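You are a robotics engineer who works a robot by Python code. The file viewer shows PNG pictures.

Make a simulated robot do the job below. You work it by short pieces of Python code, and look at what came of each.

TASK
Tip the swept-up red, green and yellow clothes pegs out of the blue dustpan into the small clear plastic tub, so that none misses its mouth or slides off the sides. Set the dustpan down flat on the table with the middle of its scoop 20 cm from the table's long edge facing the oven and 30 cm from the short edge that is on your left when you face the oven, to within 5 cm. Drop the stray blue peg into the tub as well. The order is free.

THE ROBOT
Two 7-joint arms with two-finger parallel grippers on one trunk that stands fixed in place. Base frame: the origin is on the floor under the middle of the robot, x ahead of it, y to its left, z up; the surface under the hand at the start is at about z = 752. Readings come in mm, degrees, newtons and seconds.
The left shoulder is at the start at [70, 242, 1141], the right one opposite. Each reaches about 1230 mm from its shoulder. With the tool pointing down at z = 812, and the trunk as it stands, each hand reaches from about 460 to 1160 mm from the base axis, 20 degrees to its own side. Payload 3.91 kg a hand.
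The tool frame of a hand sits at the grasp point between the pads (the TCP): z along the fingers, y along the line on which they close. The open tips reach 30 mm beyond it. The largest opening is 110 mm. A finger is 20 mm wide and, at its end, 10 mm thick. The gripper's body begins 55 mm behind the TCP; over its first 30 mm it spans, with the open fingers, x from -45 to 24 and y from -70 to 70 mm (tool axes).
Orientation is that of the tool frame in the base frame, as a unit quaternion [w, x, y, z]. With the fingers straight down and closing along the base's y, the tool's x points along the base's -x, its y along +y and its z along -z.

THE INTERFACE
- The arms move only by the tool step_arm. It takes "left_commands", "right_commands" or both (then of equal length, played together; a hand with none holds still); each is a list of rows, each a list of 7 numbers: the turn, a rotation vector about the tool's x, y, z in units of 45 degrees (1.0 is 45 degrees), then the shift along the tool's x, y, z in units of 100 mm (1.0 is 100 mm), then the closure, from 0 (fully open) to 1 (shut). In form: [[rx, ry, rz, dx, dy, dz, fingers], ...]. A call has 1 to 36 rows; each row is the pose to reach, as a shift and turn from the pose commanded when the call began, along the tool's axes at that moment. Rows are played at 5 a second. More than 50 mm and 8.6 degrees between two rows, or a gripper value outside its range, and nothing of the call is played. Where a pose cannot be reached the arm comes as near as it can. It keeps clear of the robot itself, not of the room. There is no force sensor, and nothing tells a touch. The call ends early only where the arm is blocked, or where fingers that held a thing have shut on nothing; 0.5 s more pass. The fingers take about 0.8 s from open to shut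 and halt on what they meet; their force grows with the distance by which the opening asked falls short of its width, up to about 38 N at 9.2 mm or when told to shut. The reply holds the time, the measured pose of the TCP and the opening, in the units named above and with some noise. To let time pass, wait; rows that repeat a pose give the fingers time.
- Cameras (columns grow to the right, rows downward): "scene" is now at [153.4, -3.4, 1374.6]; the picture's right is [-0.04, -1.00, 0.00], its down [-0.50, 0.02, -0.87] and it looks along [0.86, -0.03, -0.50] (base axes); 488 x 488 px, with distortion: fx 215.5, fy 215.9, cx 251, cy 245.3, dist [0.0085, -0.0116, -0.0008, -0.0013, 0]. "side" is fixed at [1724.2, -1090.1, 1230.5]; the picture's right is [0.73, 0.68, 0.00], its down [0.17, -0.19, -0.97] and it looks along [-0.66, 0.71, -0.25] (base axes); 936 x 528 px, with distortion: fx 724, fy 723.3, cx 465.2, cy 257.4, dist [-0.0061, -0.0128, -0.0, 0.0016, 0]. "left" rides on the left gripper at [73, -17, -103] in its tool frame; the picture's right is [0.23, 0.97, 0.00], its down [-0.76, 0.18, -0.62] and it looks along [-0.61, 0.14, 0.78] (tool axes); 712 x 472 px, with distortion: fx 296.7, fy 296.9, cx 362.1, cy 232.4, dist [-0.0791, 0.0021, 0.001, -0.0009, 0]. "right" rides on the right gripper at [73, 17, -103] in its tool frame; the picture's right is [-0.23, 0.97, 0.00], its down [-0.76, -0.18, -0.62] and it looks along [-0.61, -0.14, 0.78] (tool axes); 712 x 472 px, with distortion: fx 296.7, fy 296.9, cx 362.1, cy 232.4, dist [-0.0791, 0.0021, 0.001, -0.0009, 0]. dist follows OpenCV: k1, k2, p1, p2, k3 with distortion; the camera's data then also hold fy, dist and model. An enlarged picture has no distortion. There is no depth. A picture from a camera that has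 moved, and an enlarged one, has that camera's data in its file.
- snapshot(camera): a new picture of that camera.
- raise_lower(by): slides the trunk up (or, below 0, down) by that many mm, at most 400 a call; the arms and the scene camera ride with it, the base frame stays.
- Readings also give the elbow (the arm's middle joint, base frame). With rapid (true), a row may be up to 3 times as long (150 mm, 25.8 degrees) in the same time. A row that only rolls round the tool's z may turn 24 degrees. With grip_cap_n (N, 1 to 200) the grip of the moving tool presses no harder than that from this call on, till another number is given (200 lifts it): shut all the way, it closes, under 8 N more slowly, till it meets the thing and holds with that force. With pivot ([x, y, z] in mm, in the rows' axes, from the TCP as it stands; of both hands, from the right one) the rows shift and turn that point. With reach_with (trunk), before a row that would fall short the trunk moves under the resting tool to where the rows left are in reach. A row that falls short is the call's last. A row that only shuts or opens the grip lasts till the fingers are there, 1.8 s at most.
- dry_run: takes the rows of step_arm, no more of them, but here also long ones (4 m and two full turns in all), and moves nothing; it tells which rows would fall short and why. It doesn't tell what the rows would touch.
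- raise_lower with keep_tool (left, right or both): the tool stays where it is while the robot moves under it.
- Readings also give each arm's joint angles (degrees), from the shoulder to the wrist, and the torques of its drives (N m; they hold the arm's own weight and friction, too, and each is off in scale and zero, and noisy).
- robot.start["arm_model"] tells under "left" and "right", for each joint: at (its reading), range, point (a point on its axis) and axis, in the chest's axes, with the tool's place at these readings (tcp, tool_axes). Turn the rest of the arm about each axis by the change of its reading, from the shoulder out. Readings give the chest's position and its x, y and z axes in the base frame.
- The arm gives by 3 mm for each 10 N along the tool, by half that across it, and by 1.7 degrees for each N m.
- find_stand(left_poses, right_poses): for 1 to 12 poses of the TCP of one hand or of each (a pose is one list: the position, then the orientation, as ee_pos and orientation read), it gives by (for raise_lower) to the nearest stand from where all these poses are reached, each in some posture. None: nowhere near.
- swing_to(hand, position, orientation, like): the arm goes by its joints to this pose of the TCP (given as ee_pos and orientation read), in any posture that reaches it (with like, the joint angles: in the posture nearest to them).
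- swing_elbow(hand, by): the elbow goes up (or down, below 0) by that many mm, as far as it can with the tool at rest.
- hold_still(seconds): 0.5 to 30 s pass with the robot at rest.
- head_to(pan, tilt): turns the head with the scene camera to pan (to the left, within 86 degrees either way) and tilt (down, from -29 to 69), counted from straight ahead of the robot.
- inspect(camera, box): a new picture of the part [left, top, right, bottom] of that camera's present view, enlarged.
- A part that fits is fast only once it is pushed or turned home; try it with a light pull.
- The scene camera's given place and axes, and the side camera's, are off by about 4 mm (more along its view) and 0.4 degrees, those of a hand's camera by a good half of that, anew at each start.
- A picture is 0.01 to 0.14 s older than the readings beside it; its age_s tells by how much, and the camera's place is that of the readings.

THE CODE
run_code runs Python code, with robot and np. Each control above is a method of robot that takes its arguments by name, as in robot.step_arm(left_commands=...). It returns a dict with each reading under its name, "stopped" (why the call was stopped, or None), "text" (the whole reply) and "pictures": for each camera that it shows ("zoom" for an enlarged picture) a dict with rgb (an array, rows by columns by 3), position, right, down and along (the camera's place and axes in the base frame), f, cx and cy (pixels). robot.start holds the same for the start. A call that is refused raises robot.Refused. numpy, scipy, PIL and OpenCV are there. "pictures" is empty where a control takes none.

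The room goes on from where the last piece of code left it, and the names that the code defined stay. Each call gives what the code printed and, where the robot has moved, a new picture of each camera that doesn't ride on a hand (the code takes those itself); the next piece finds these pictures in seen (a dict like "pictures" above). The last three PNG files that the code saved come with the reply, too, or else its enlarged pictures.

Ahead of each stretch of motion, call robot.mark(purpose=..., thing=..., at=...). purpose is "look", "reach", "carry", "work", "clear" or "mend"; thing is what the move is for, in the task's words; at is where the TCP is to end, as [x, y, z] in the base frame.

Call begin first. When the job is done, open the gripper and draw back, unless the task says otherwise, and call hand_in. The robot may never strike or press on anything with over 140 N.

Request:
begin()

```text
The code runs in /workdir/runs/start0.
t: 0.0
left_ee_pos: [758.4, 368.1, 1152.1]
left_orientation: [-0.001, 0.001, 1.0, 0.0]
left_gripper_width: 109.8
left_joint angles: [91.8, 56.4, -69.5, 101.0, -84.9, 111.1, -134.4]
left_joint torques: [42.03, -0.42, 16.19, -3.33, -0.12, -0.17, -0.15]
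left_elbow: [397.2, 672.6, 1161.8]
right_ee_pos: [566.2, -300.3, 1206.6]
right_orientation: [-0.001, 0.0, 1.0, 0.0]
right_gripper_width: 110.1
right_joint angles: [93.4, 61.3, -60.5, 124.3, 110.6, -115.2, 68.0]
right_joint torques: [35.45, -4.1, 15.28, -9.01, 0.07, 0.03, 0.01]
right_elbow: [355.2, -699.5, 1177.1]
trunk travel left (down, up): [-586.0, 354.0]
chest position: [10.2, 0.0, 1140.7]
chest axes: [[1.0, 0.0, -0.0086], [0.0, 1.0, -0.0001], [0.0086, 0.0001, 1.0]]
head pan, tilt: [-2.2, 29.6]
at 0 s; pictures: scene, side
```

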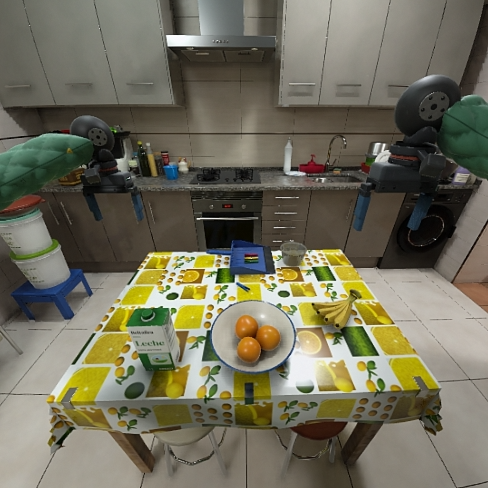

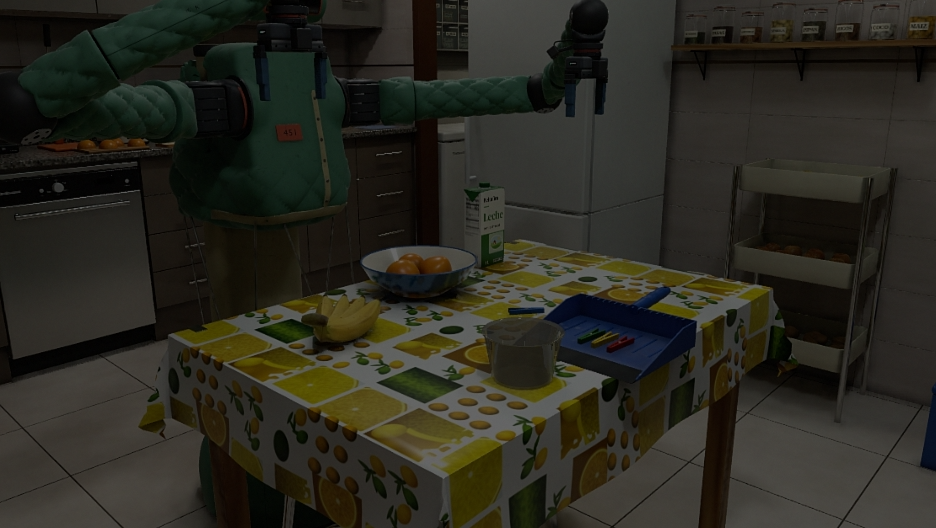

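```python
from PIL import Image
import cv2
print(robot.start.keys())
for k,v in robot.start['pictures'].items():
    print(k,{a:(b if a!='rgb' else b.shape) for a,b in v.items()})
print(robot.start['arm_model'])
z1=robot.inspect(camera='scene',box=[215,225,315,305])
z2=robot.inspect(camera='side',box=[470,260,720,410])
print({a:(b if a!='rgb' else b.shape) for a,b in z1['pictures']['zoom'].items()})
print({a:(b if a!='rgb' else b.shape) for a,b in z2['pictures']['zoom'].items()})
def save(p,name,gamma=1.0):
    im=p['rgb'].astype(float)/255
    im=(np.clip(im,0,1)**gamma*255).astype(np.uint8)
    Image.fromarray(im).save(name)
save(z1['pictures']['zoom'],'z1.png'); save(z2['pictures']['zoom'],'z2.png',0.55)
```

```text
dict_keys(['stopped', 'text', 't', 'left_ee_pos', 'left_orientation', 'left_gripper_width', 'left_joint angles', 'left_joint torques', 'left_elbow', 'right_ee_pos', 'right_orientation', 'right_gripper_width', 'right_joint angles', 'right_joint torques', 'right_elbow', 'trunk travel left (down, up)', 'chest position', 'chest axes', 'head pan, tilt', 'pictures', 'arm_model'])
scene {'position': array([ 153.4,   -3.4, 1374.6]), 'right': array([-3.780e-02, -9.993e-01,  4.000e-04]), 'down': array([-0.501 ,  0.0186, -0.8653]), 'along': array([ 0.8646, -0.0329, -0.5013]), 'f': 215.5, 'cx': 251.0, 'cy': 245.3, 'fy': 215.9, 'dist': array([ 0.0085, -0.0116, -0.0008, -0.0013,  0.    ]), 'model': 'radial', 'age_s': 0.013, 'rgb': (488, 488, 3)}
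right {'position': array([ 494.8, -284. , 1309.9]), 'right': array([ 2.255e-01,  9.743e-01, -3.000e-04]), 'down': array([ 0.7633, -0.1764,  0.6215]), 'along': array([ 0.6055, -0.1404, -0.7834]), 'f': 296.7, 'cx': 362.1, 'cy': 232.4, 'fy': 296.9, 'dist': array([-0.0791,  0.0021,  0.001 , -0.0009,  0.    ]), 'model': 'radial', 'age_s': 0.023, 'rgb': (472, 712, 3)}
left {'position': array([ 685.6,  350.6, 1254.2]), 'right': array([-0.2278,  0.9737,  0.0018]), 'down': array([0.7624, 0.1772, 0.6224]), 'along': array([ 0.6057,  0.1432, -0.7827]), 'f': 296.7, 'cx': 362.1, 'cy': 232.4, 'fy': 296.9, 'dist': array([-0.0791,  0.0021,  0.001 , -0.0009,  0.    ]), 'model': 'radial', 'age_s': 0.046, 'rgb': (472, 712, 3)}
side {'position': array([ 1724.2, -1090.1,  1230.5]), 'right': array([0.7345, 0.6786, 0.    ]), 'down': array([ 0.1725, -0.1866, -0.9672]), 'along': array([-0.6564,  0.7104, -0.2541]), 'f': 724.0, 'cx': 465.2, 'cy': 257.4, 'fy': 723.3, 'dist': array([-0.0061, -0.0128, -0.    ,  0.0016,  0.    ]), 'model': 'radial', 'age_s': 0.027, 'rgb': (528, 936, 3)}
{'left': {'at': [91.78, 56.4, -69.47, 100.96, -84.92, 111.1, -134.35], 'range': [[-66.0, 170.0], [-23.0, 147.0], [-147.0, 147.0], [2.0, 144.0], [-164.0, 164.0], [-115.0, 115.0], [-172.0, 172.0]], 'point': [[60.2, 155.8, 1.3], [60.2, 242.4, 1.3], [149.9, 377.5, 4.9], [387.7, 673.6, 27.3], [516.5, 593.7, 90.0], [735.9, 367.2, 215.6], [736.8, 367.3, 160.7]], 'axis': [[0.0, -1.0, -0.0001], [-0.0397, -0.0001, 0.9992], [-0.553, -0.8329, -0.022], [0.329, -0.194, -0.9242], [-0.6464, 0.6672, -0.3702], [0.7149, 0.6992, 0.0118], [-0.0161, -0.0004, 0.9999]], 'slides': [False, False, False, False, False, False, False], 'tcp': [739.0, 367.3, 25.7], 'tool_axes': [[-0.9999, -0.0001, -0.0161], [-0.0001, 1.0, 0.0004], [0.0161, 0.0004, -0.9999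]]}, 'right': {'at': [93.38, 61.31, -60.49, 124.26, 110.65, -115.18, 67.97], 'range': [[-66.0, 170.0], [-23.0, 147.0], [-147.0, 147.0], [2.0, 144.0], [-164.0, 164.0], [-115.0, 115.0], [-172.0, 172.0]], 'point': [[60.2, -156.0, 1.2], [60.2, -242.6, 1.2], [137.9, -384.9, 6.5], [346.3, -701.5, 38.9], [429.3, -585.6, 120.0], [542.2, -300.8, 266.2], [543.0, -300.8, 211.2]], 'axis': [[0.0, -1.0, -0.0001], [0.0675, 0.0001, -0.9977], [0.479, -0.8772, 0.0323], [-0.4898, -0.2366, 0.8391], [0.3324, 0.8391, 0.4306], [0.9269, -0.375, 0.0151], [0.0161, -0.0005, -0.9999]], 'slides': [False, False, False, False, False, False, False], 'tcp': [545.2, -300.9, 76.2], 'tool_axes': [[-0.9999, -0.0001, -0.0161], [-0.0001, 1.0, -0.0005], [0.0161, -0.0005, -0.9999]]}}
{'position': array([ 153.4,   -3.4, 1374.6]), 'right': array([-3.780e-02, -9.993e-01,  4.000e-04]), 'down': array([-0.501 ,  0.0186, -0.8653]), 'along': array([ 0.8646, -0.0329, -0.5013]), 'f': 1051.5, 'cx': 175.4, 'cy': 148.0, 'age_s': 0.013, 'rgb': (488, 488, 3)}
{'position': array([ 1724.2, -1090.1,  1230.5]), 'right': array([0.7345, 0.6786, 0.    ]), 'down': array([ 0.1725, -0.1866, -0.9672]), 'along': array([-0.6564,  0.7104, -0.2541]), 'f': 2534.7, 'cx': 13.8, 'cy': -9.2, 'age_s': 0.027, 'rgb': (526, 936, 3)}
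at 0 s; pictures: z1.png, z2.png
```

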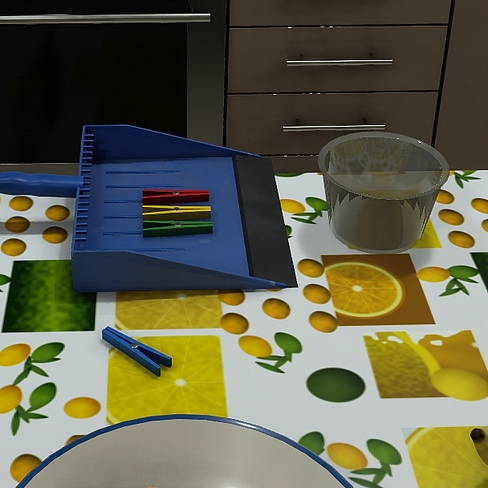

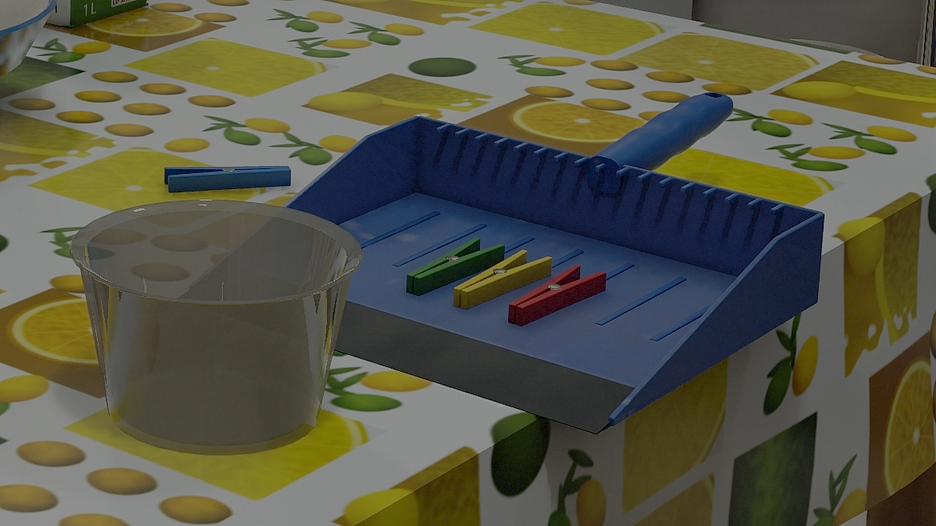

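```python
P=robot.start['pictures']
save(P['left'],'l0.png'); save(P['right'],'r0.png')
z3=robot.inspect(camera='scene',box=[195,220,285,300])
save(z3['pictures']['zoom'],'z3.png')
```

```text
at 0 s; pictures: l0.png, r0.png, z3.png
```

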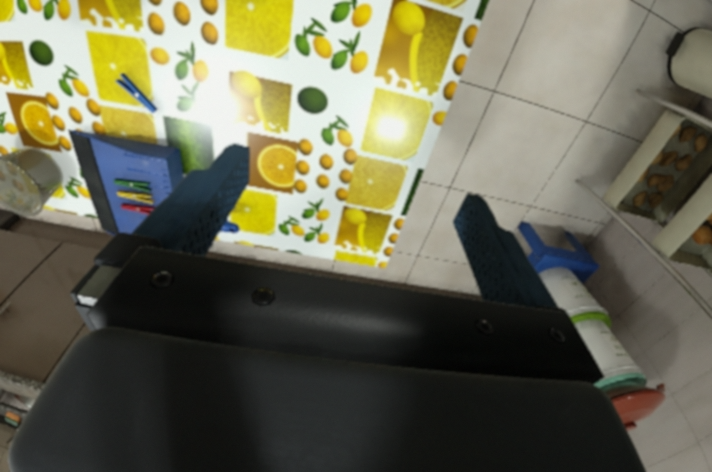

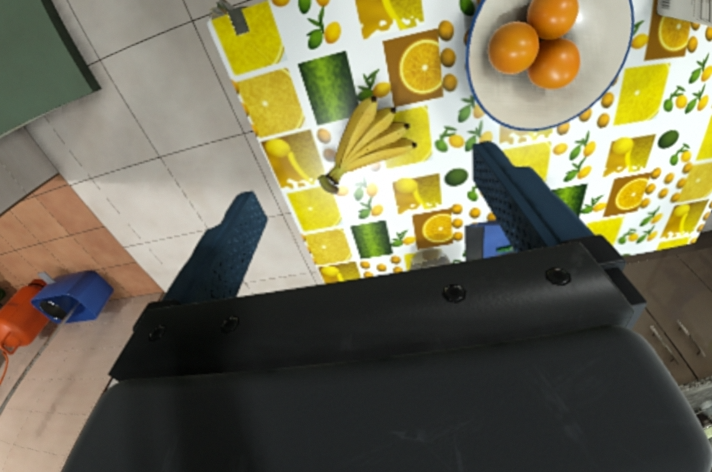

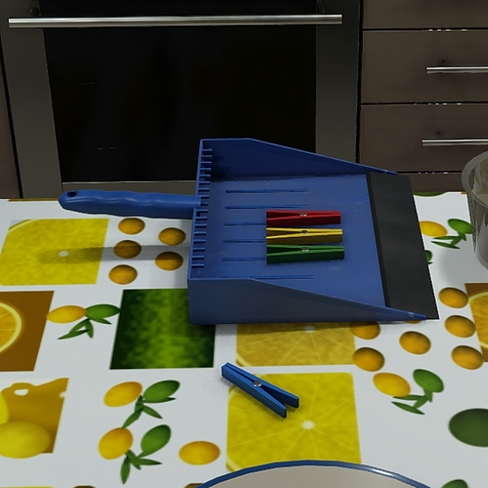

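```python
from scipy.spatial.transform import Rotation as Rot
def ray(p,u,v):
    fx=p['f']; fy=p.get('fy',fx)
    if 'dist' in p:
        K=np.array([[fx,0,p['cx']],[0,fy,p['cy']],[0,0,1.]])
        x,y=cv2.undistortPoints(np.array([[[u,v]]],float),K,np.array(p['dist'],float))[0,0]
    else:
        x=(u-p['cx'])/fx; y=(v-p['cy'])/fy
    d=np.array(p['along'])+x*np.array(p['right'])+y*np.array(p['down'])
    return np.array(p['position'],float),d/np.linalg.norm(d)
def onz(p,u,v,z):
    o,d=ray(p,u,v); return o+d*(z-o[2])/d[2]
def tri(*obs):
    A=np.zeros((3,3));b=np.zeros(3);rs=[]
    for p,u,v in obs:
        o,d=ray(p,u,v);M=np.eye(3)-np.outer(d,d);A+=M;b+=M@o;rs.append((o,M))
    X=np.linalg.solve(A,b)
    return X.round(1),[round(float(np.linalg.norm(M@(X-o))),1) for o,M in rs]
def proj(p,X):
    X=np.atleast_2d(np.array(X,float))-p['position']
    x=X@p['right']/(X@p['along']); y=X@p['down']/(X@p['along'])
    if 'dist' in p:
        k1,k2,p1,p2,k3=p['dist']; r2=x*x+y*y; s=1+k1*r2+k2*r2*r2+k3*r2**3
        x,y=x*s+2*p1*x*y+p2*(r2+2*x*x), y*s+p1*(r2+2*y*y)+2*p2*x*y
    return np.stack([p['cx']+p['f']*x,p['cy']+p.get('fy',p['f'])*y],-1)
def zoom(cam,box,name,gamma=1.0,scale=1):
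    p=robot.inspect(camera=cam,box=box)['pictures']['zoom']
    if scale!=1:
        p=dict(p); p['rgb']=cv2.resize(p['rgb'],None,fx=scale,fy=scale,interpolation=cv2.INTER_CUBIC)
        p['f']*=scale; p['cx']=(p['cx']+.5)*scale-.5; p['cy']=(p['cy']+.5)*scale-.5
    save(p,name,gamma); return p
A=z1['pictures']['zoom'];B=z2['pictures']['zoom'];C=z3['pictures']['zoom']
print('pan back top far',tri((C,200,139),(B,823,213)))
print('pan back top near',tri((C,188,279),(B,417,116)))
print('lip far',tri((C,411,176),(B,598,433)))
print('handle end',tri((C,59,199),(B,725,97)))
print('red peg spring',tri((C,303,214),(B,555,286)))
print('yel',tri((C,304,232),(B,500,271)))
print('green',tri((C,305,250),(B,452,258)))
print('blue',tri((C,258,385),(B,229,170)))
S1=zoom('scene',[200,232,250,282],'s1.png',scale=2)
S2=zoom('scene',[262,228,318,284],'s2.png',scale=2)
S3=zoom('scene',[220,262,270,312],'s3.png',scale=2)
```

```text
pan back top far (array([1207.2,   63.6,  798.6]), [2.7, 2.7])
pan back top near (array([964.1,  64.6, 797.2]), [2.7, 2.7])
lip far (array([1207.5, -154. ,  751.4]), [4.9, 4.9])
handle end (array([1086.8,  189.9,  804.7]), [3.7, 3.7])
red peg spring (array([1116. ,  -37.8,  764. ]), [3.7, 3.7])
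yel (array([1084.1,  -37.6,  763.8]), [3.5, 3.5])
green (array([1055. ,  -37.3,  763.2]), [3.7, 3.7])
blue (array([873.9,   7.7, 758. ]), [4.1, 4.1])
at 0 s; pictures: s1.png, s2.png, s3.png
```

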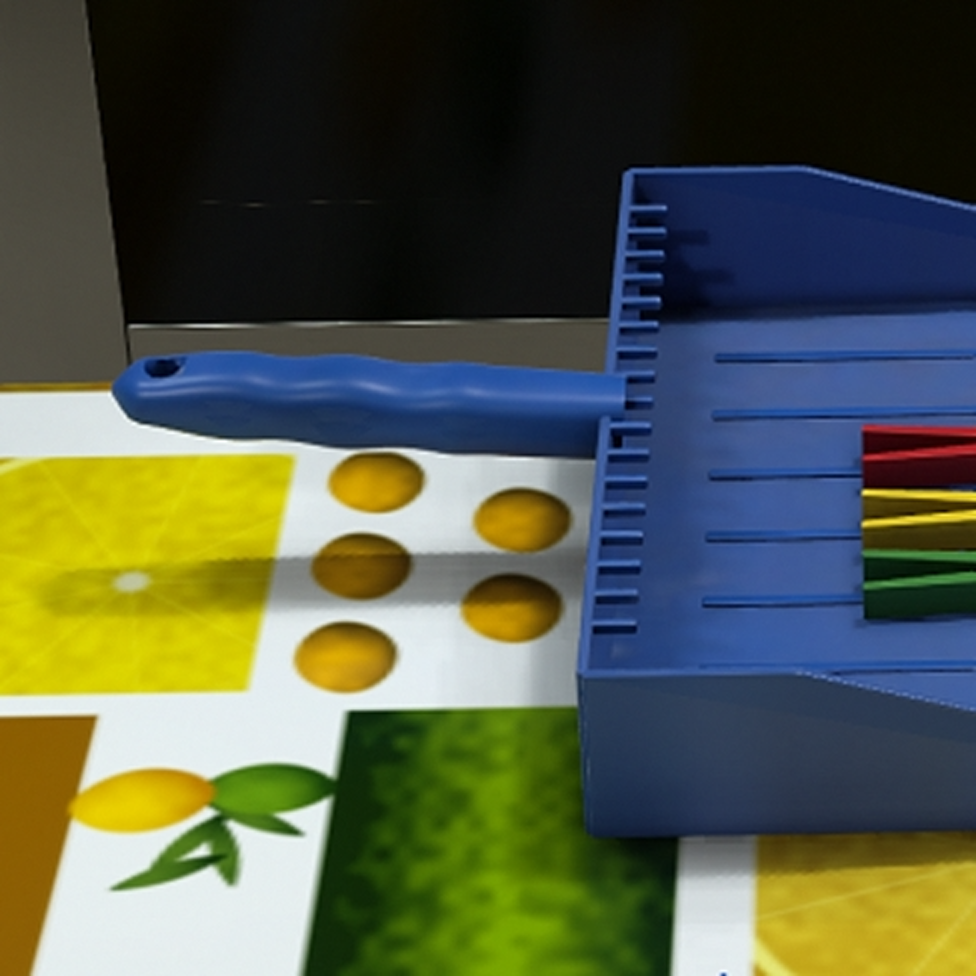

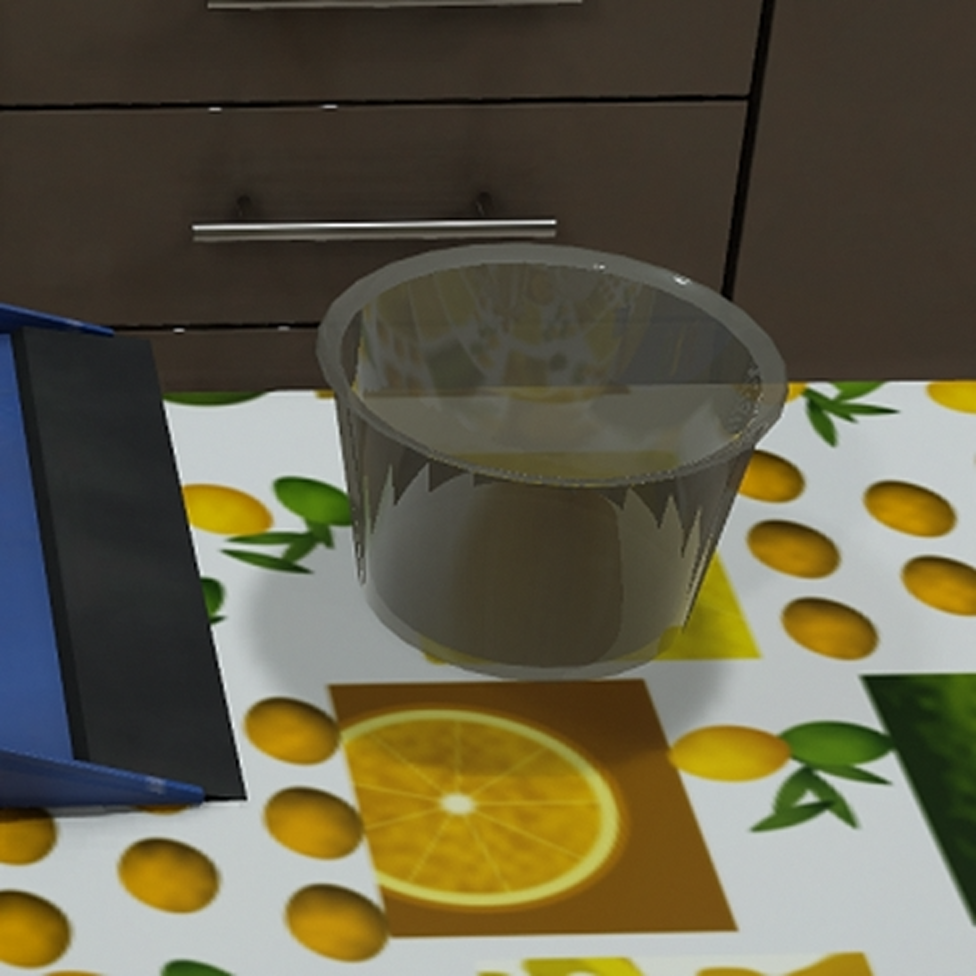

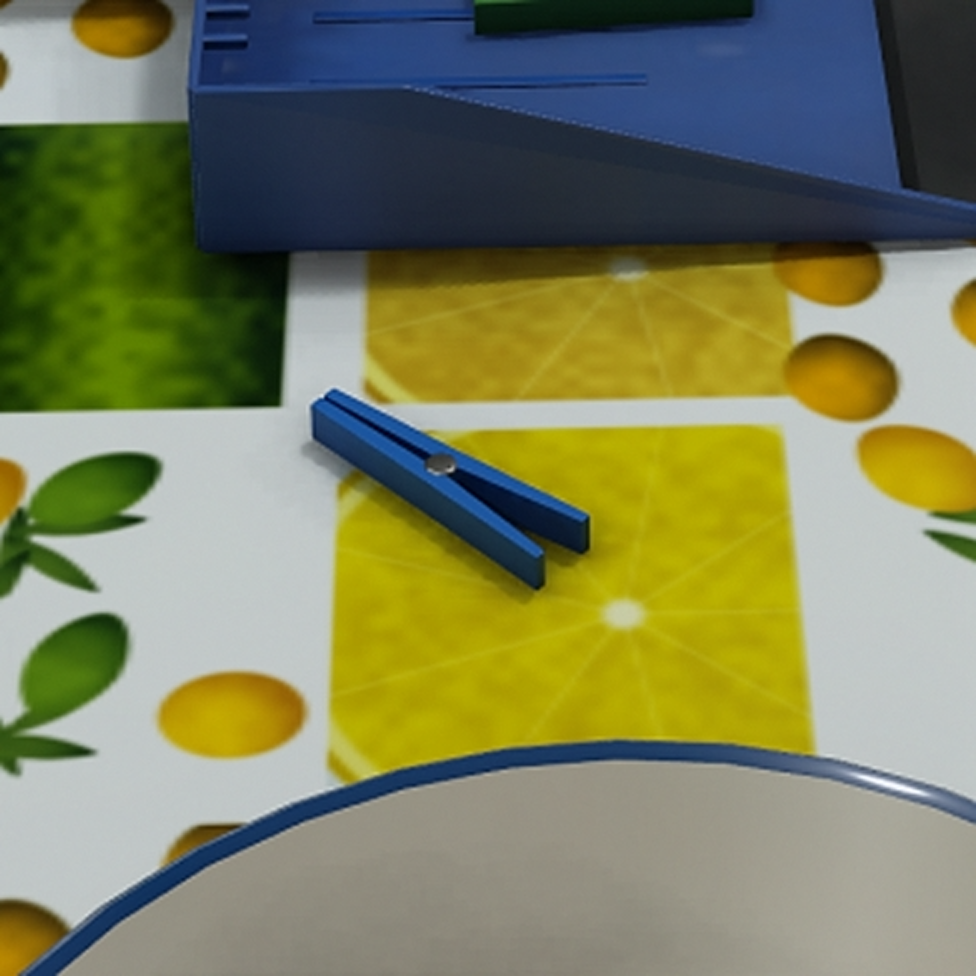

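```python
def ortho(p,x0,x1,y0,y1,z=752,s=1.0,gamma=1):
    xs=np.arange(x1,x0,-1/s); ys=np.arange(y1,y0,-1/s)
    Y,X=np.meshgrid(ys,xs)
    uv=proj(p,np.stack([X.ravel(),Y.ravel(),np.full(X.size,z)],-1)).astype(np.float32)
    im=cv2.remap(p['rgb'],uv[:,0].reshape(X.shape),uv[:,1].reshape(X.shape),cv2.INTER_CUBIC)
    return ((im/255.)**gamma*255).astype(np.uint8)
def grid(im,x1,y1,s=1.0,step=100):
    im=im.copy()
    for x in range(int(x1//step*step),int(x1-im.shape[0]/s),-step):
        r=int((x1-x)*s); cv2.line(im,(0,r),(im.shape[1],r),(255,0,0),1); cv2.putText(im,str(x),(2,r+12),0,.45,(255,0,255),1)
    for y in range(int(y1//step*step),int(y1-im.shape[1]/s),-step):
        c=int((y1-y)*s); cv2.line(im,(c,0),(c,im.shape[0]),(255,0,0),1); cv2.putText(im,str(y),(c+2,24),0,.45,(255,0,255),1)
    return im
T1=robot.inspect(camera='scene',box=[100,200,400,440])['pictures']['zoom']
T2=robot.inspect(camera='side',box=[150,170,800,528])['pictures']['zoom']
Image.fromarray(grid(ortho(T1,350,1300,-700,700,s=.8),1300,700,.8)).save('o1.png')
Image.fromarray(grid(ortho(T2,350,1300,-700,700,s=.8,gamma=.5),1300,700,.8)).save('o2.png')
Image.fromarray(grid(ortho(P['left'],350,1300,-700,700,s=.8),1300,700,.8)).save('o3.png')
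```

```text
at 0 s; pictures: o1.png, o2.png, o3.png
```

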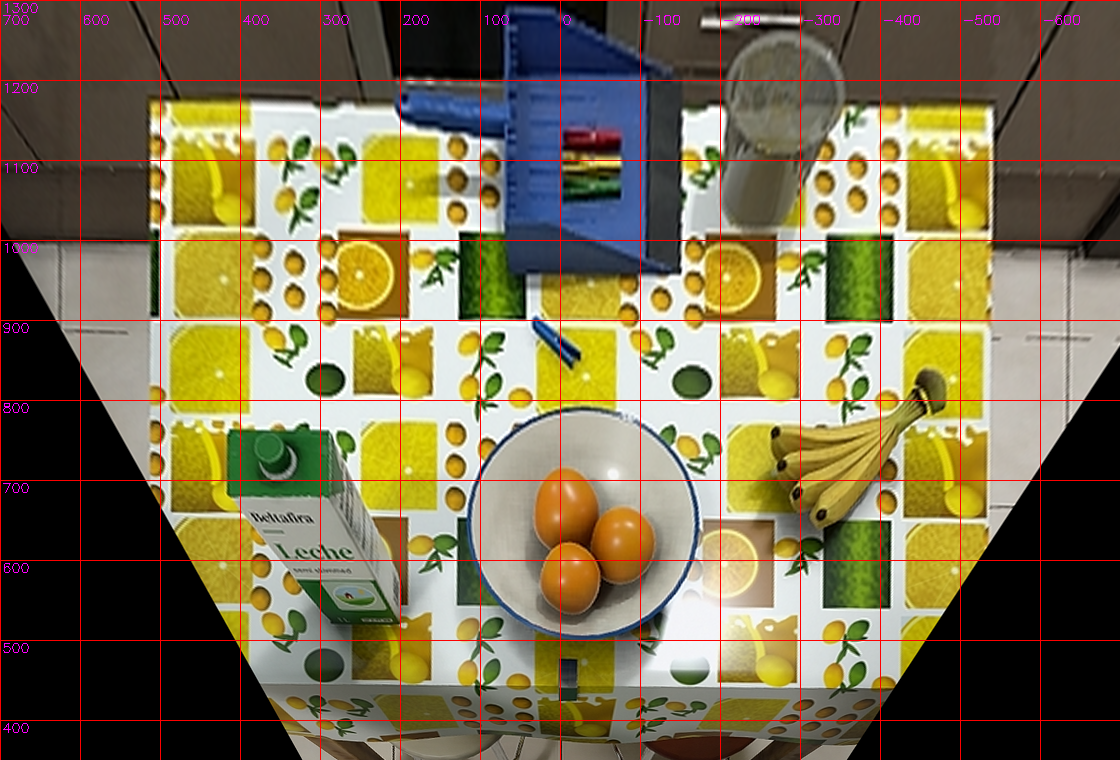

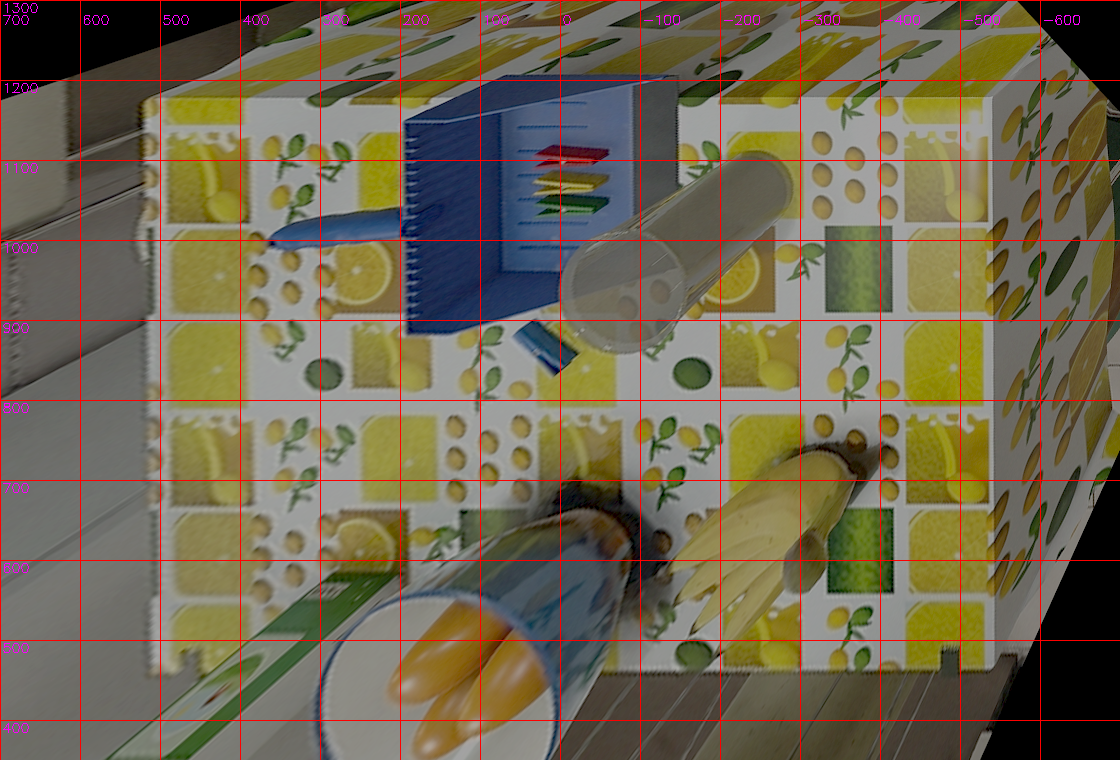

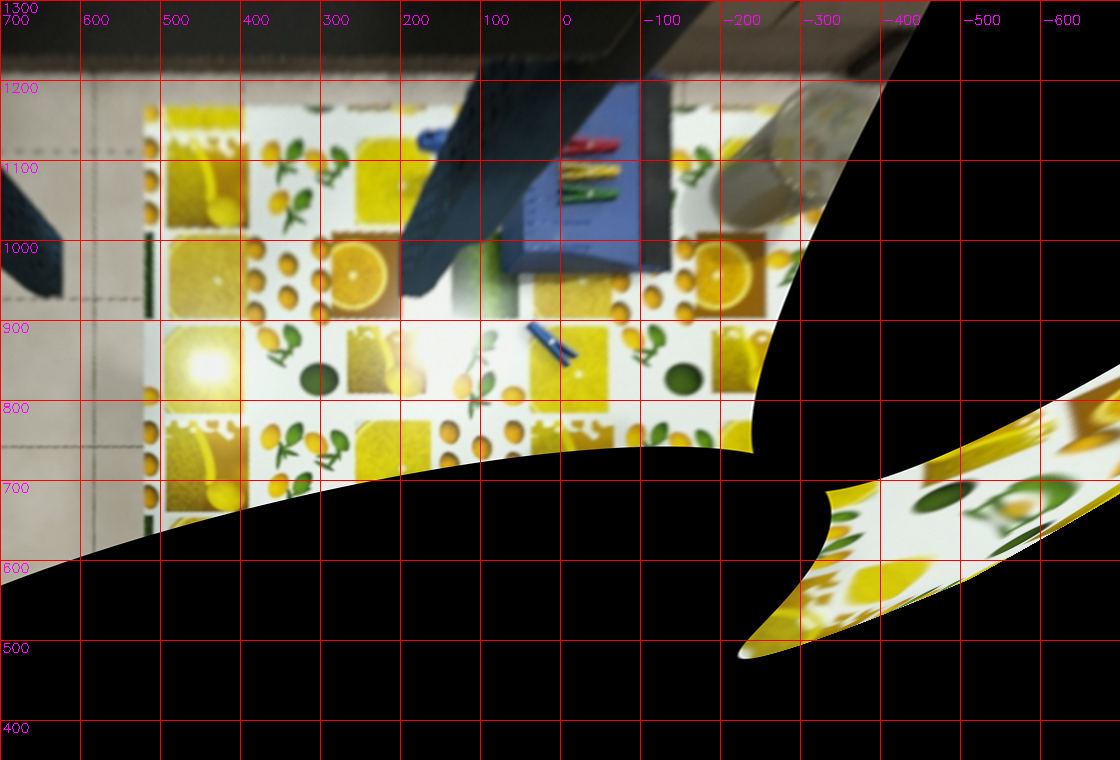

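```python
H2=zoom('side',[590,270,710,338],'h2.png',0.5)
U2=zoom('side',[445,305,605,395],'u2.png',0.5)
L2=zoom('side',[550,310,700,394],'l2.png',0.5)
```

```text
at 0 s; pictures: h2.png, u2.png, l2.png
```

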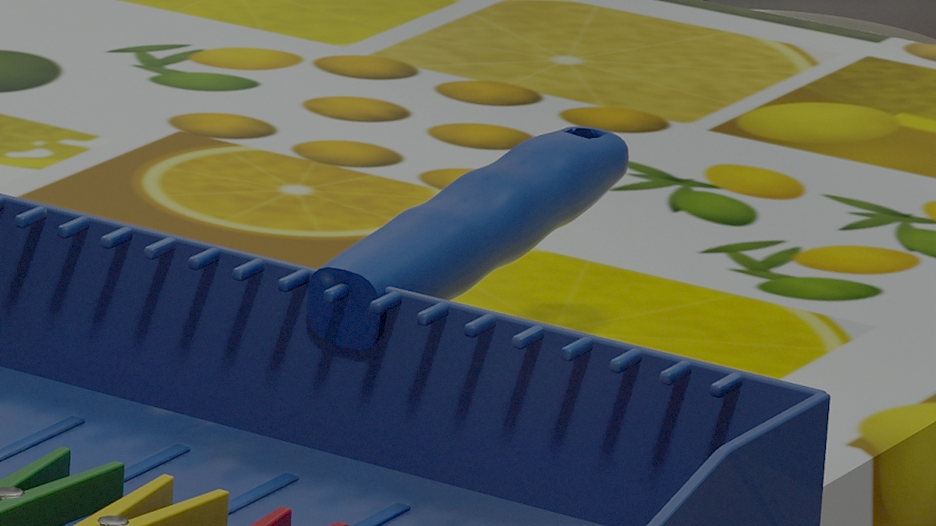

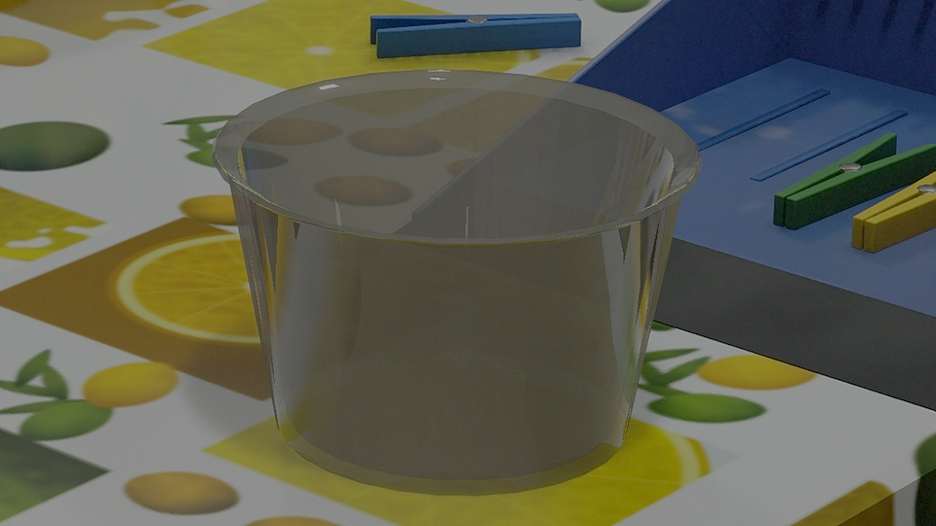

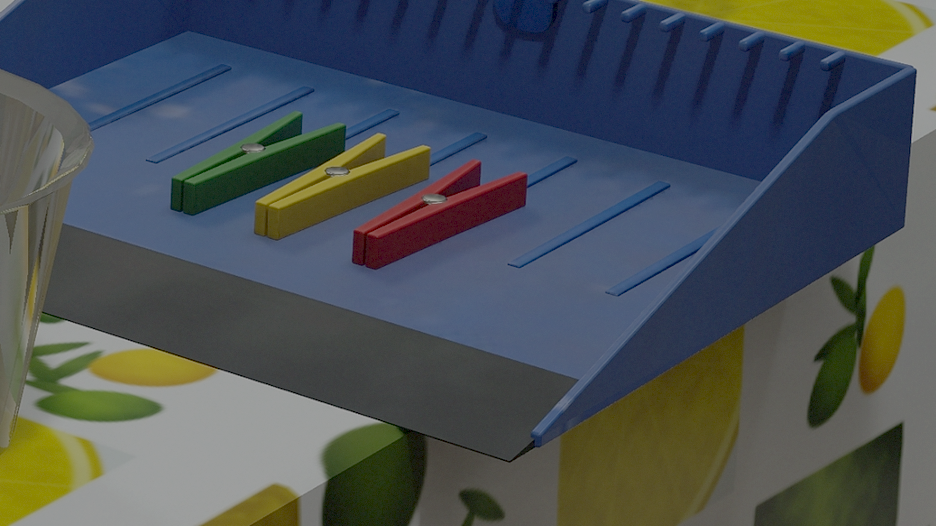

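```python
from scipy.optimize import least_squares
def orthoM(p,x0,x1,y0,y1,z=752,s=1.0):
    xs=np.arange(x1,x0,-1/s); ys=np.arange(y1,y0,-1/s)
    Y,X=np.meshgrid(ys,xs)
    W=np.stack([X.ravel(),Y.ravel(),np.full(X.size,z)],-1)
    uv=proj(p,W).astype(np.float32)
    D=W-p['position']; c=(D@p['along'])/np.linalg.norm(D,axis=1)
    h,w=p['rgb'].shape[:2]
    m=((uv[:,0]>1)&(uv[:,0]<w-2)&(uv[:,1]>1)&(uv[:,1]<h-2)&(c>.5)).reshape(X.shape)
    im=cv2.remap(p['rgb'],uv[:,0].reshape(X.shape),uv[:,1].reshape(X.shape),cv2.INTER_CUBIC)
    return im,m
def insp(cam,box): return robot.inspect(camera=cam,box=box)['pictures']['zoom']
tiles={'scene':[insp('scene',b) for b in ([100,230,220,350],[190,230,310,350],[280,230,400,350],[40,300,200,460],[170,300,330,460],[290,300,450,460])],
 'side':[insp('side',b) for b in ([160,280,520,482],[400,230,780,444],[330,320,690,522])],
 'left':[insp('left',b) for b in ([0,0,360,240],[180,0,560,270])],
 'right':[insp('right',b) for b in ([190,0,620,290],[400,0,712,260])]}
X0,X1,Y0,Y1=430,1200,-560,540
mos={}
for k,ts in tiles.items():
    acc=np.zeros((X1-X0,Y1-Y0,3),np.uint8);M=np.zeros(acc.shape[:2],bool)
    for t in ts[::-1]:
        im,m=orthoM(t,X0,X1,Y0,Y1); acc[m]=im[m]; M|=m
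    mos[k]=(acc,M)
def feat(im):
    f=im.astype(np.float32)+4
    g=f[...,2]/f.sum(-1); r=f[...,0]/f.sum(-1)
    return cv2.GaussianBlur(np.dstack([g,r]),(0,0),1.5)
F={k:feat(v[0]) for k,v in mos.items()}
def match(a,b,r,c,h=35,sr=30):
    if r-h-sr<0 or c-h-sr<0 or r+h+sr>=X1-X0 or c+h+sr>=Y1-Y0: return None
    if not mos[a][1][r-h:r+h+1,c-h:c+h+1].all() or not mos[b][1][r-h-10:r+h+11,c-h-10:c+h+11].all(): return None
    R=cv2.matchTemplate(F[b][r-h-sr:r+h+sr+1,c-h-sr:c+h+sr+1],F[a][r-h:r+h+1,c-h:c+h+1],cv2.TM_CCOEFF_NORMED)
    i,j=np.unravel_index(R.argmax(),R.shape)
    if R[i,j]<.93 or min(i,j)<1 or max(i,j)>2*sr-1: return None
    ci=R[i-1,j]-2*R[i,j]+R[i+1,j]; cj=R[i,j-1]-2*R[i,j]+R[i,j+1]
    if max(ci,cj)>-.004: return None
    return r+i-sr+.5*(R[i-1,j]-R[i+1,j])/ci, c+j-sr+.5*(R[i,j-1]-R[i,j+1])/cj
pairs=[]
for a,b in [('scene','side'),('scene','left'),('scene','right'),('left','side'),('right','side')]:
    n=0
    for r in range(66,X1-X0,40):
        for c in range(66,Y1-Y0,40):
            m=match(a,b,r,c)
            if m: pairs.append((a,b,np.array([X1-r,Y1-c,752.]),np.array([X1-m[0],Y1-m[1],752.])));n+=1
    print(a,b,n)
cams=['scene','side','left','right']
def hit(k,W,x,z):
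    i=cams.index(k); o=P[k]['position']; d=Rot.from_rotvec(np.radians(x[6*i+3:6*i+6])).apply(W-o); o=o+x[6*i:6*i+3]
    return (o+d*((z-o[2])/d[:,2])[:,None])[:,:2]
grp={}
for a,b,u,v in pairs: grp.setdefault((a,b),[]).append((u,v))
def res(x):
    r=[]
    for (a,b),l in grp.items():
        l=np.array(l); r.append(((hit(a,l[:,0],x,752+x[24])-hit(b,l[:,1],x,752+x[24]))/1.5).ravel())
    sg=np.array(([3]*3+[.25]*3)*2+([2]*3+[.2]*3)*2+[3])
    return np.concatenate(r+[x/sg])
sol=least_squares(res,np.zeros(25),loss='soft_l1')
print(sol.x[:24].reshape(4,6).round(2),sol.x[24],np.sqrt(np.mean(res(sol.x)[:-25]**2))*1.5,np.median(abs(res(sol.x)[:-25]))*1.5)
```

```text
scene side 123
scene left 77
scene right 129
left side 63
right side 91
[[ 3.82  0.78  3.99  0.04  0.24  0.4 ]
 [ 0.48  1.4  -1.24 -0.11  0.26  0.03]
 [-0.22 -0.73  1.46 -0.09 -0.   -0.11]
 [-1.22 -0.22 -1.3  -0.24 -0.09 -0.19]] -1.6522022055696 1.46545360634897 0.21315196002628056
at 0 s; pictures: 023_zoom.png, 024_zoom.png, 025_zoom.png
```

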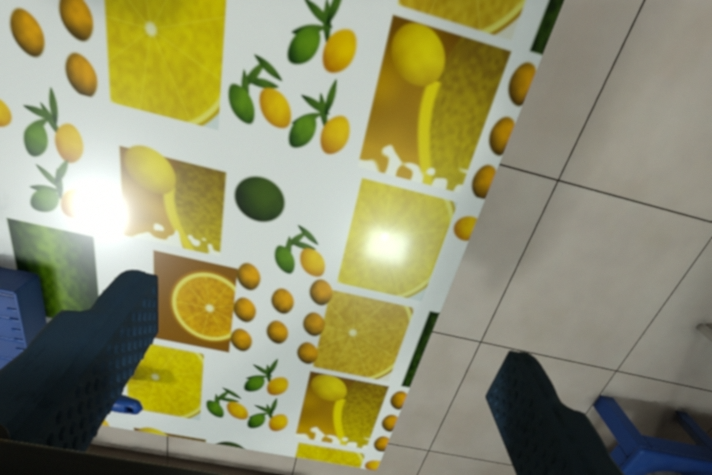

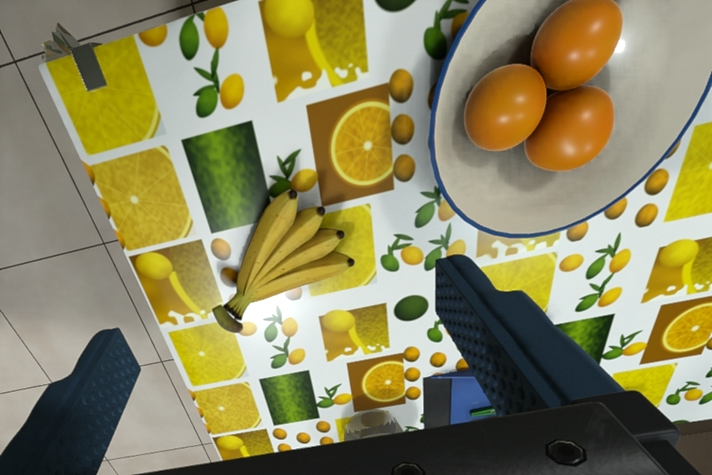

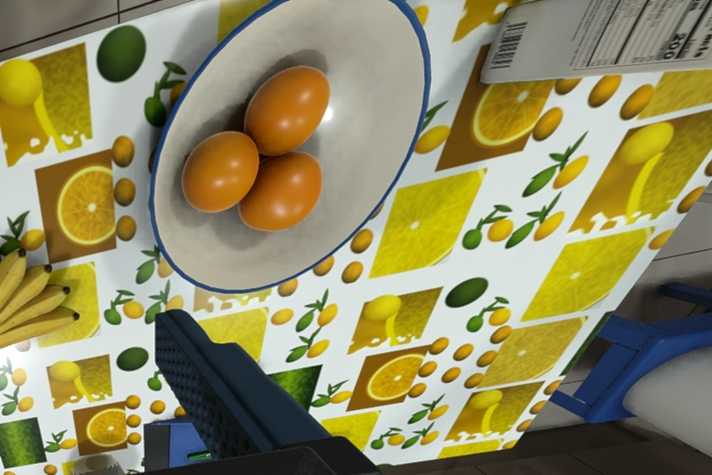

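```python
CORR={}
for i,k in enumerate(cams):
    Rc=np.stack([P[k]['right'],P[k]['down'],P[k]['along']],1)
    CORR[k]=(Rc.T@sol.x[6*i:6*i+3],Rc.T@np.radians(sol.x[6*i+3:6*i+6]))
def fix(p,k):
    p=dict(p); Rc=np.stack([p['right'],p['down'],p['along']],1)
    p['position']=p['position']+Rc@CORR[k][0]; R2=Rc@Rot.from_rotvec(CORR[k][1]).as_matrix()
    p['right'],p['down'],p['along']=R2.T; return p
ZT=752+sol.x[24]
a_,c_,s1,s2,s3=[fix(p,'scene') for p in (A,C,S1,S2,S3)]
b_,h2,u2,l2=[fix(p,'side') for p in (B,H2,U2,L2)]
print('back top far',tri((s1,625,171),(h2,828,392)))
print('back top near',tri((s1,581,673),(b_,417,116)))
print('lip far',tri((s2,151,341),(l2,510,461)))
print('lip near',onz(s2,246,799,ZT+.5),onz(s2,151,341,ZT+.5))
print('back bottom near',onz(s1,589,835,ZT))
print('lip/floor joint far',tri((s2,12,333),(l2,579,378)))
print('hole top',tri((s1,165,366),(h2,583,133)))
print('handle root top',tri((s1,626,385),(h2,343,270)))
print('red',tri((c_,303,214),(l2,434,199)),'yel',tri((c_,304,232),(l2,337,171)),'green',tri((c_,305,250),(l2,253,148)))
print('blue spring',tri((s3,441,463),(u2,477,18)))
print('blue nose far',tri((s3,335,390),(u2,580,16)),'tail far',tri((s3,588,516),(u2,378,31)),'tail near',tri((s3,541,553),(u2,371,16)))
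print('blue nose near',onz(s3,313,404,761.5))
# tub rim fit
rimS=[(317,345),(787,385),(520,243),(580,487),(400,264),(700,279),(400,444),(720,464)]
rimU=[(214,152),(701,160),(450,70),(460,240),(300,87),(620,96)]
def rr(x):
    return [np.hypot(*(onz(s2,u,v,x[2])[:2]-x[:2]))-x[3] for u,v in rimS]+[np.hypot(*(onz(u2,u,v,x[2])[:2]-x[:2]))-x[3] for u,v in rimU]
t=least_squares(rr,[1065,-245,830,65]);print('rim',t.x,np.round(t.fun,1))
TUB=t.x.copy()
print('inner',[np.hypot(*(onz(s2,u,v,TUB[2])[:2]-TUB[:2])) for u,v in [(520,262),(341,350),(762,385)]])
print('bottom',[np.hypot(*(onz(s2,u,v,ZT)[:2]-TUB[:2])) for u,v in [(550,681),(420,655)]],[np.hypot(*(onz(u2,u,v,ZT)[:2]-TUB[:2])) for u,v in [(450,494),(340,476)]])
sc=fix(tiles['scene'][0],'scene')
Image.fromarray(grid(ortho(sc,750,1250,100,600,z=ZT,s=2),1250,600,2,50)).save('o1.png')
```

```text
back top far (array([1204.1,   70.4,  797.7]), [0.3, 0.3])
back top near (array([961.4,  69.5, 798. ]), [0.1, 0.1])
lip far (array([1203.7, -145.9,  750.2]), [0.7, 0.7])
lip near [ 960.46630003 -145.3734913   750.84779779] [1201.52115105 -146.07685328  750.84779779]
back bottom near [961.51073613  70.0979119  750.34779779]
lip/floor joint far (array([1197.7, -100.4,  756.8]), [0.2, 0.2])
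hole top (array([1083.3,  182.3,  809.4]), [0.1, 0.1])
handle root top (array([1082.9,   64.5,  801.6]), [0.1, 0.1])
red (array([1112.7,  -31.8,  763.7]), [0.2, 0.2]) yel (array([1081. ,  -31.7,  763.9]), [0.3, 0.3]) green (array([1052.3,  -31.5,  763.4]), [0.6, 0.6])
blue spring (array([871.6,  12. , 760.5]), [0.5, 0.5])
blue nose far (array([897.3,  36.2, 760.7]), [0.9, 0.9]) tail far (array([853.8, -20.1, 759.9]), [0.4, 0.4]) tail near (array([842.2,  -9.6, 760.1]), [0.4, 0.4])
blue nose near [890.54770325  40.36207519 761.5       ]
rim [1059.56164822 -240.12828317  828.60752299   65.89836926] [-0.5 -0.2  0.2  1.2 -2.   2.4  0.7  0.7 -1.7  0.8  0.1 -1.2 -1.1  0.6]
inner [np.float64(54.60828266827919), np.float64(58.68743393196978), np.float64(58.871172961564014)]
bottom [np.float64(47.43377622398983), np.float64(49.513055795814715)] [np.float64(47.80383844107835), np.float64(47.90643771766152)]
at 0 s; pictures: o1.png
```

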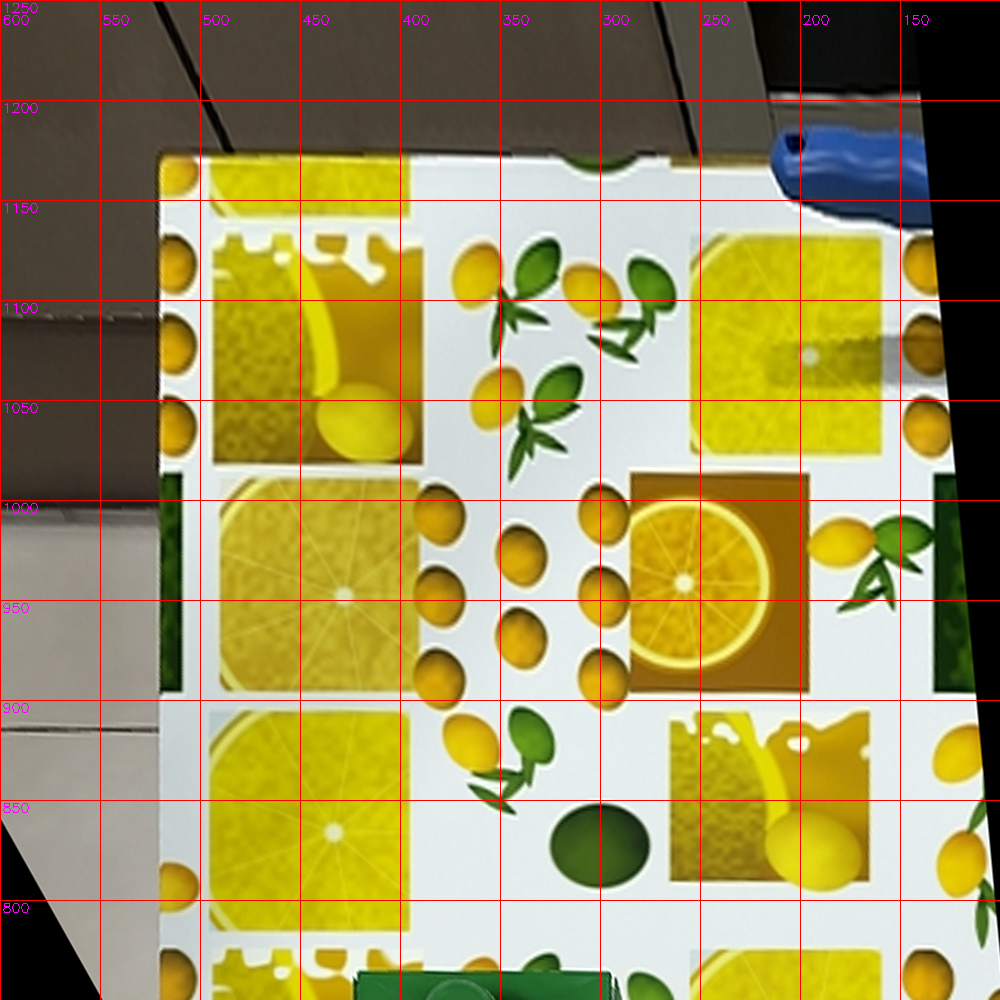

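```python
def q2R(q): return Rot.from_quat([q[1],q[2],q[3],q[0]])
def R2q(R): x,y,z,w=R.as_quat(); return [w,x,y,z]
def Rx(a): return Rot.from_euler('x',a,degrees=True)
def Ry(a): return Rot.from_euler('y',a,degrees=True)
def Rz(a): return Rot.from_euler('z',a,degrees=True)
DOWN=q2R([0,0,1,0])
CMD={h:[np.array(robot.start[h+'_ee_pos'],float),DOWN,0.0] for h in ('left','right')}
def rows(h,poses):
    p0,R0,_=CMD[h]
    return [list(map(float,np.r_[np.degrees((R0.inv()*R).as_rotvec())/45,R0.inv().apply(np.array(p)-p0)/100,g])) for p,R,g in poses]
GA=28
Rg=Rx(-GA)*Rz(90)*DOWN
print(Rg.as_matrix().round(2))
pg=np.array([1083,109,799.])
LIP=np.array([1082.5,-146,ZT])
def panpose(lip,yaw,tilt):
    R=Rz(yaw)*Rx(tilt)
    return np.array(lip)+R.apply(pg-LIP),R*Rg
def pour(yaw,tilt,back=33,h=10):
    d=Rz(yaw).apply([0,1,0])
    return panpose(np.r_[TUB[:2],TUB[2]+h]+back*d,yaw,tilt)
for yaw in (20,35,50):
    ps=[(pg-70*Rg.apply([0,0,1]),Rg,.4),(pg,Rg,.4),(pg+[-20,0,90],Rg,1)]+[(*pour(yaw,t),1) for t in (0,15,30,45,55)]+[(*pour(yaw,10,100,40),1),(*panpose([972,104,ZT],0,0),1)]
    r=robot.dry_run(left_commands=rows('left',ps)); print(yaw,r['text'])
print(robot.find_stand(left_poses=[list(p)+R2q(R) for p,R,g in ps])['text'])
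```

```text
[[-0.   -1.    0.  ]
 [-0.88  0.   -0.47]
 [ 0.47 -0.   -0.88]]
20 left hand would fall short: row 8 (row 8: the arm is stretched; short by 25.0 mm and 5.0 degrees; another posture of the arm reaches the last pose; with reach_with the robot looks for a place from which the rows are in reach)
35 left hand would fall short: row 8 (row 8: joint 6 at its end (1 is at the shoulder); short by 13.0 mm and 3.0 degrees; another posture of the arm reaches the last pose; with reach_with the robot looks for a place from which the rows are in reach)
50 left hand would fall short: row 8 (row 8: joint 6 at its end (1 is at the shoulder); short by 10.0 mm and 2.0 degrees; another posture of the arm reaches the last pose; with reach_with the robot looks for a place from which the rows are in reach)
by: None
at 0 s; pictures: scene, side
```

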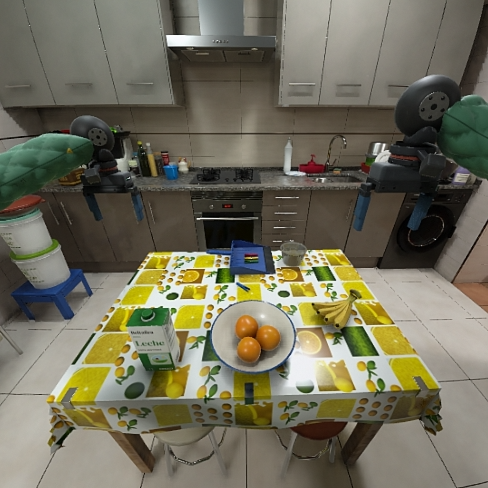

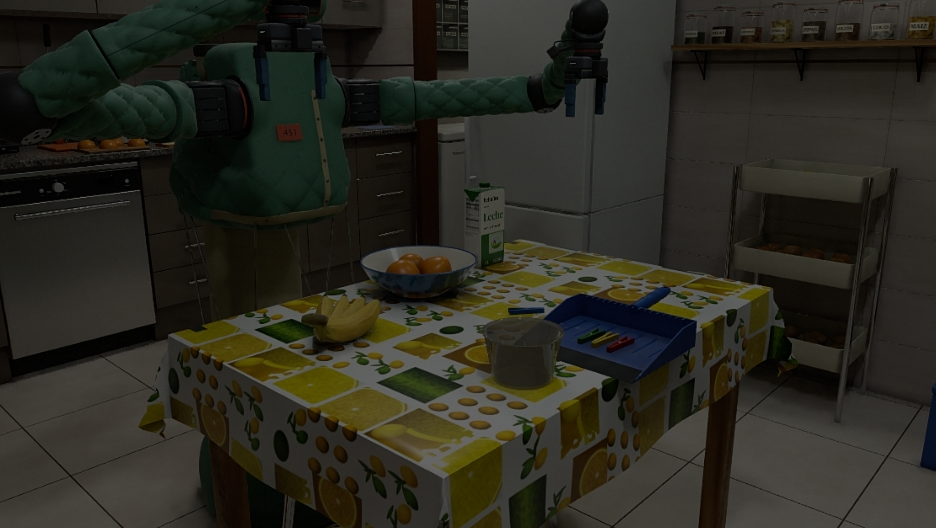

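```python
AM=robot.start['arm_model']
def fk(h,q,st=robot.start):
    m=AM[h]; pts=np.array(m['point']+[m['tcp']],float); ax=np.array(m['axis'],float); T=np.array(m['tool_axes'],float)
    for i in range(7):
        R=Rot.from_rotvec(ax[i]/np.linalg.norm(ax[i])*np.radians(q[i]-m['at'][i]))
        pts[i+1:]=pts[i]+R.apply(pts[i+1:]-pts[i]); 
        if i<6: ax[i+1:]=R.apply(ax[i+1:])
        T=R.apply(T)
    Cx=np.array(st['chest axes']); return pts@Cx+st['chest position'],(T@Cx).T
q=list(AM['left']['at']); print(fk('left',q)[0].round())
for e in (2,10,20,30,40,50):
    q[3]=e; p=fk('left',q)[0]; print(e,np.linalg.norm(p[5]-p[1]).round(1))
SH={'left':np.array([70,242,1141.]),'right':np.array([70,-242,1141.])}
def wd(h,p,R): return np.linalg.norm(p-190*R.apply([0,0,1])-SH[h]).round()
print('grasp',wd('left',pg,Rg),[[wd('left',*pour(y,t)) for t in (0,25,35,50)] for y in (25,35,45)])
from scipy.interpolate import CubicSpline
from scipy.spatial.transform import Slerp
def bez(cp,s):
    cp=[np.array(c,float) for c in cp]
    while len(cp)>1: cp=[(1-s)*a+s*b for a,b in zip(cp,cp[1:])]
    return cp[0]
def ease(t,a=.25):
    t=np.clip(t,0,1); v=1/(1-a)
    return v*t*t/(2*a) if t<a else (1-v*(1-t)**2/(2*a) if t>1-a else v*(t-a/2))
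def curve(start,cps,R1,g1,n,rspan=(0,1)):
    p0,R0,g0=start; sl=Slerp([0,1],Rot.concatenate([R0,R1])); out=[]
    for i in range(1,n+1):
        t=i/n; r=min(1,ease((t-rspan[0])/(rspan[1]-rspan[0])))
        out.append((bez([p0]+cps,ease(t)),sl(r),g0+(g1-g0)*r))
    return out
def steps(h,ps):
    a=[CMD[h]]+list(ps)
    return max(np.linalg.norm(y[0]-x[0]) for x,y in zip(a,a[1:])).round(1),max(np.degrees((x[1].inv()*y[1]).magnitude()) for x,y in zip(a,a[1:])).round(1)
def go(h,ps,**kw):
    global last
    last=robot.step_arm(**{h+'_commands':rows(h,ps)},**kw)
    CMD[h]=list(ps[-1])
    print('stopped',last['stopped'],'t',last['t'],'pos',last[h+'_ee_pos'],'err',(last[h+'_ee_pos']-ps[-1][0]).round(1),np.degrees((q2R(last[h+'_orientation'])*ps[-1][1].inv()).as_rotvec()).round(1),'w',last[h+'_gripper_width'],'q',last[h+'_joint angles'],'elbow',last[h+'_elbow'],'chest',last['chest position'])
    return last
zg=Rg.apply([0,0,1])
pre=pg-65*zg
ps=curve(CMD['left'],[pre-150*zg+[-30,0,0],pre],Rg,.5,18)
print(steps('left',ps),robot.dry_run(left_commands=rows('left',ps+[(pg,Rg,.5)]))['text'])
```

```text
[[  70.  156. 1141.]
 [  70.  242. 1141.]
 [ 160.  378. 1144.]
 [ 398.  674. 1165.]
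 [ 527.  594. 1226.]
 [ 748.  367. 1350.]
 [ 748.  367. 1295.]
 [ 749.  367. 1160.]]
2 1041.2
10 1042.6
20 1037.2
30 1023.9
40 1002.8
50 974.1
grasp 1029.0 [[np.float64(847.0), np.float64(919.0), np.float64(963.0), np.float64(1039.0)], [np.float64(797.0), np.float64(889.0), np.float64(942.0), np.float64(1029.0)], [np.float64(759.0), np.float64(866.0), np.float64(925.0), np.float64(1023.0)]]
(np.float64(47.4), np.float64(6.9)) every row is in reach
at 0 s; pictures: scene, side
```

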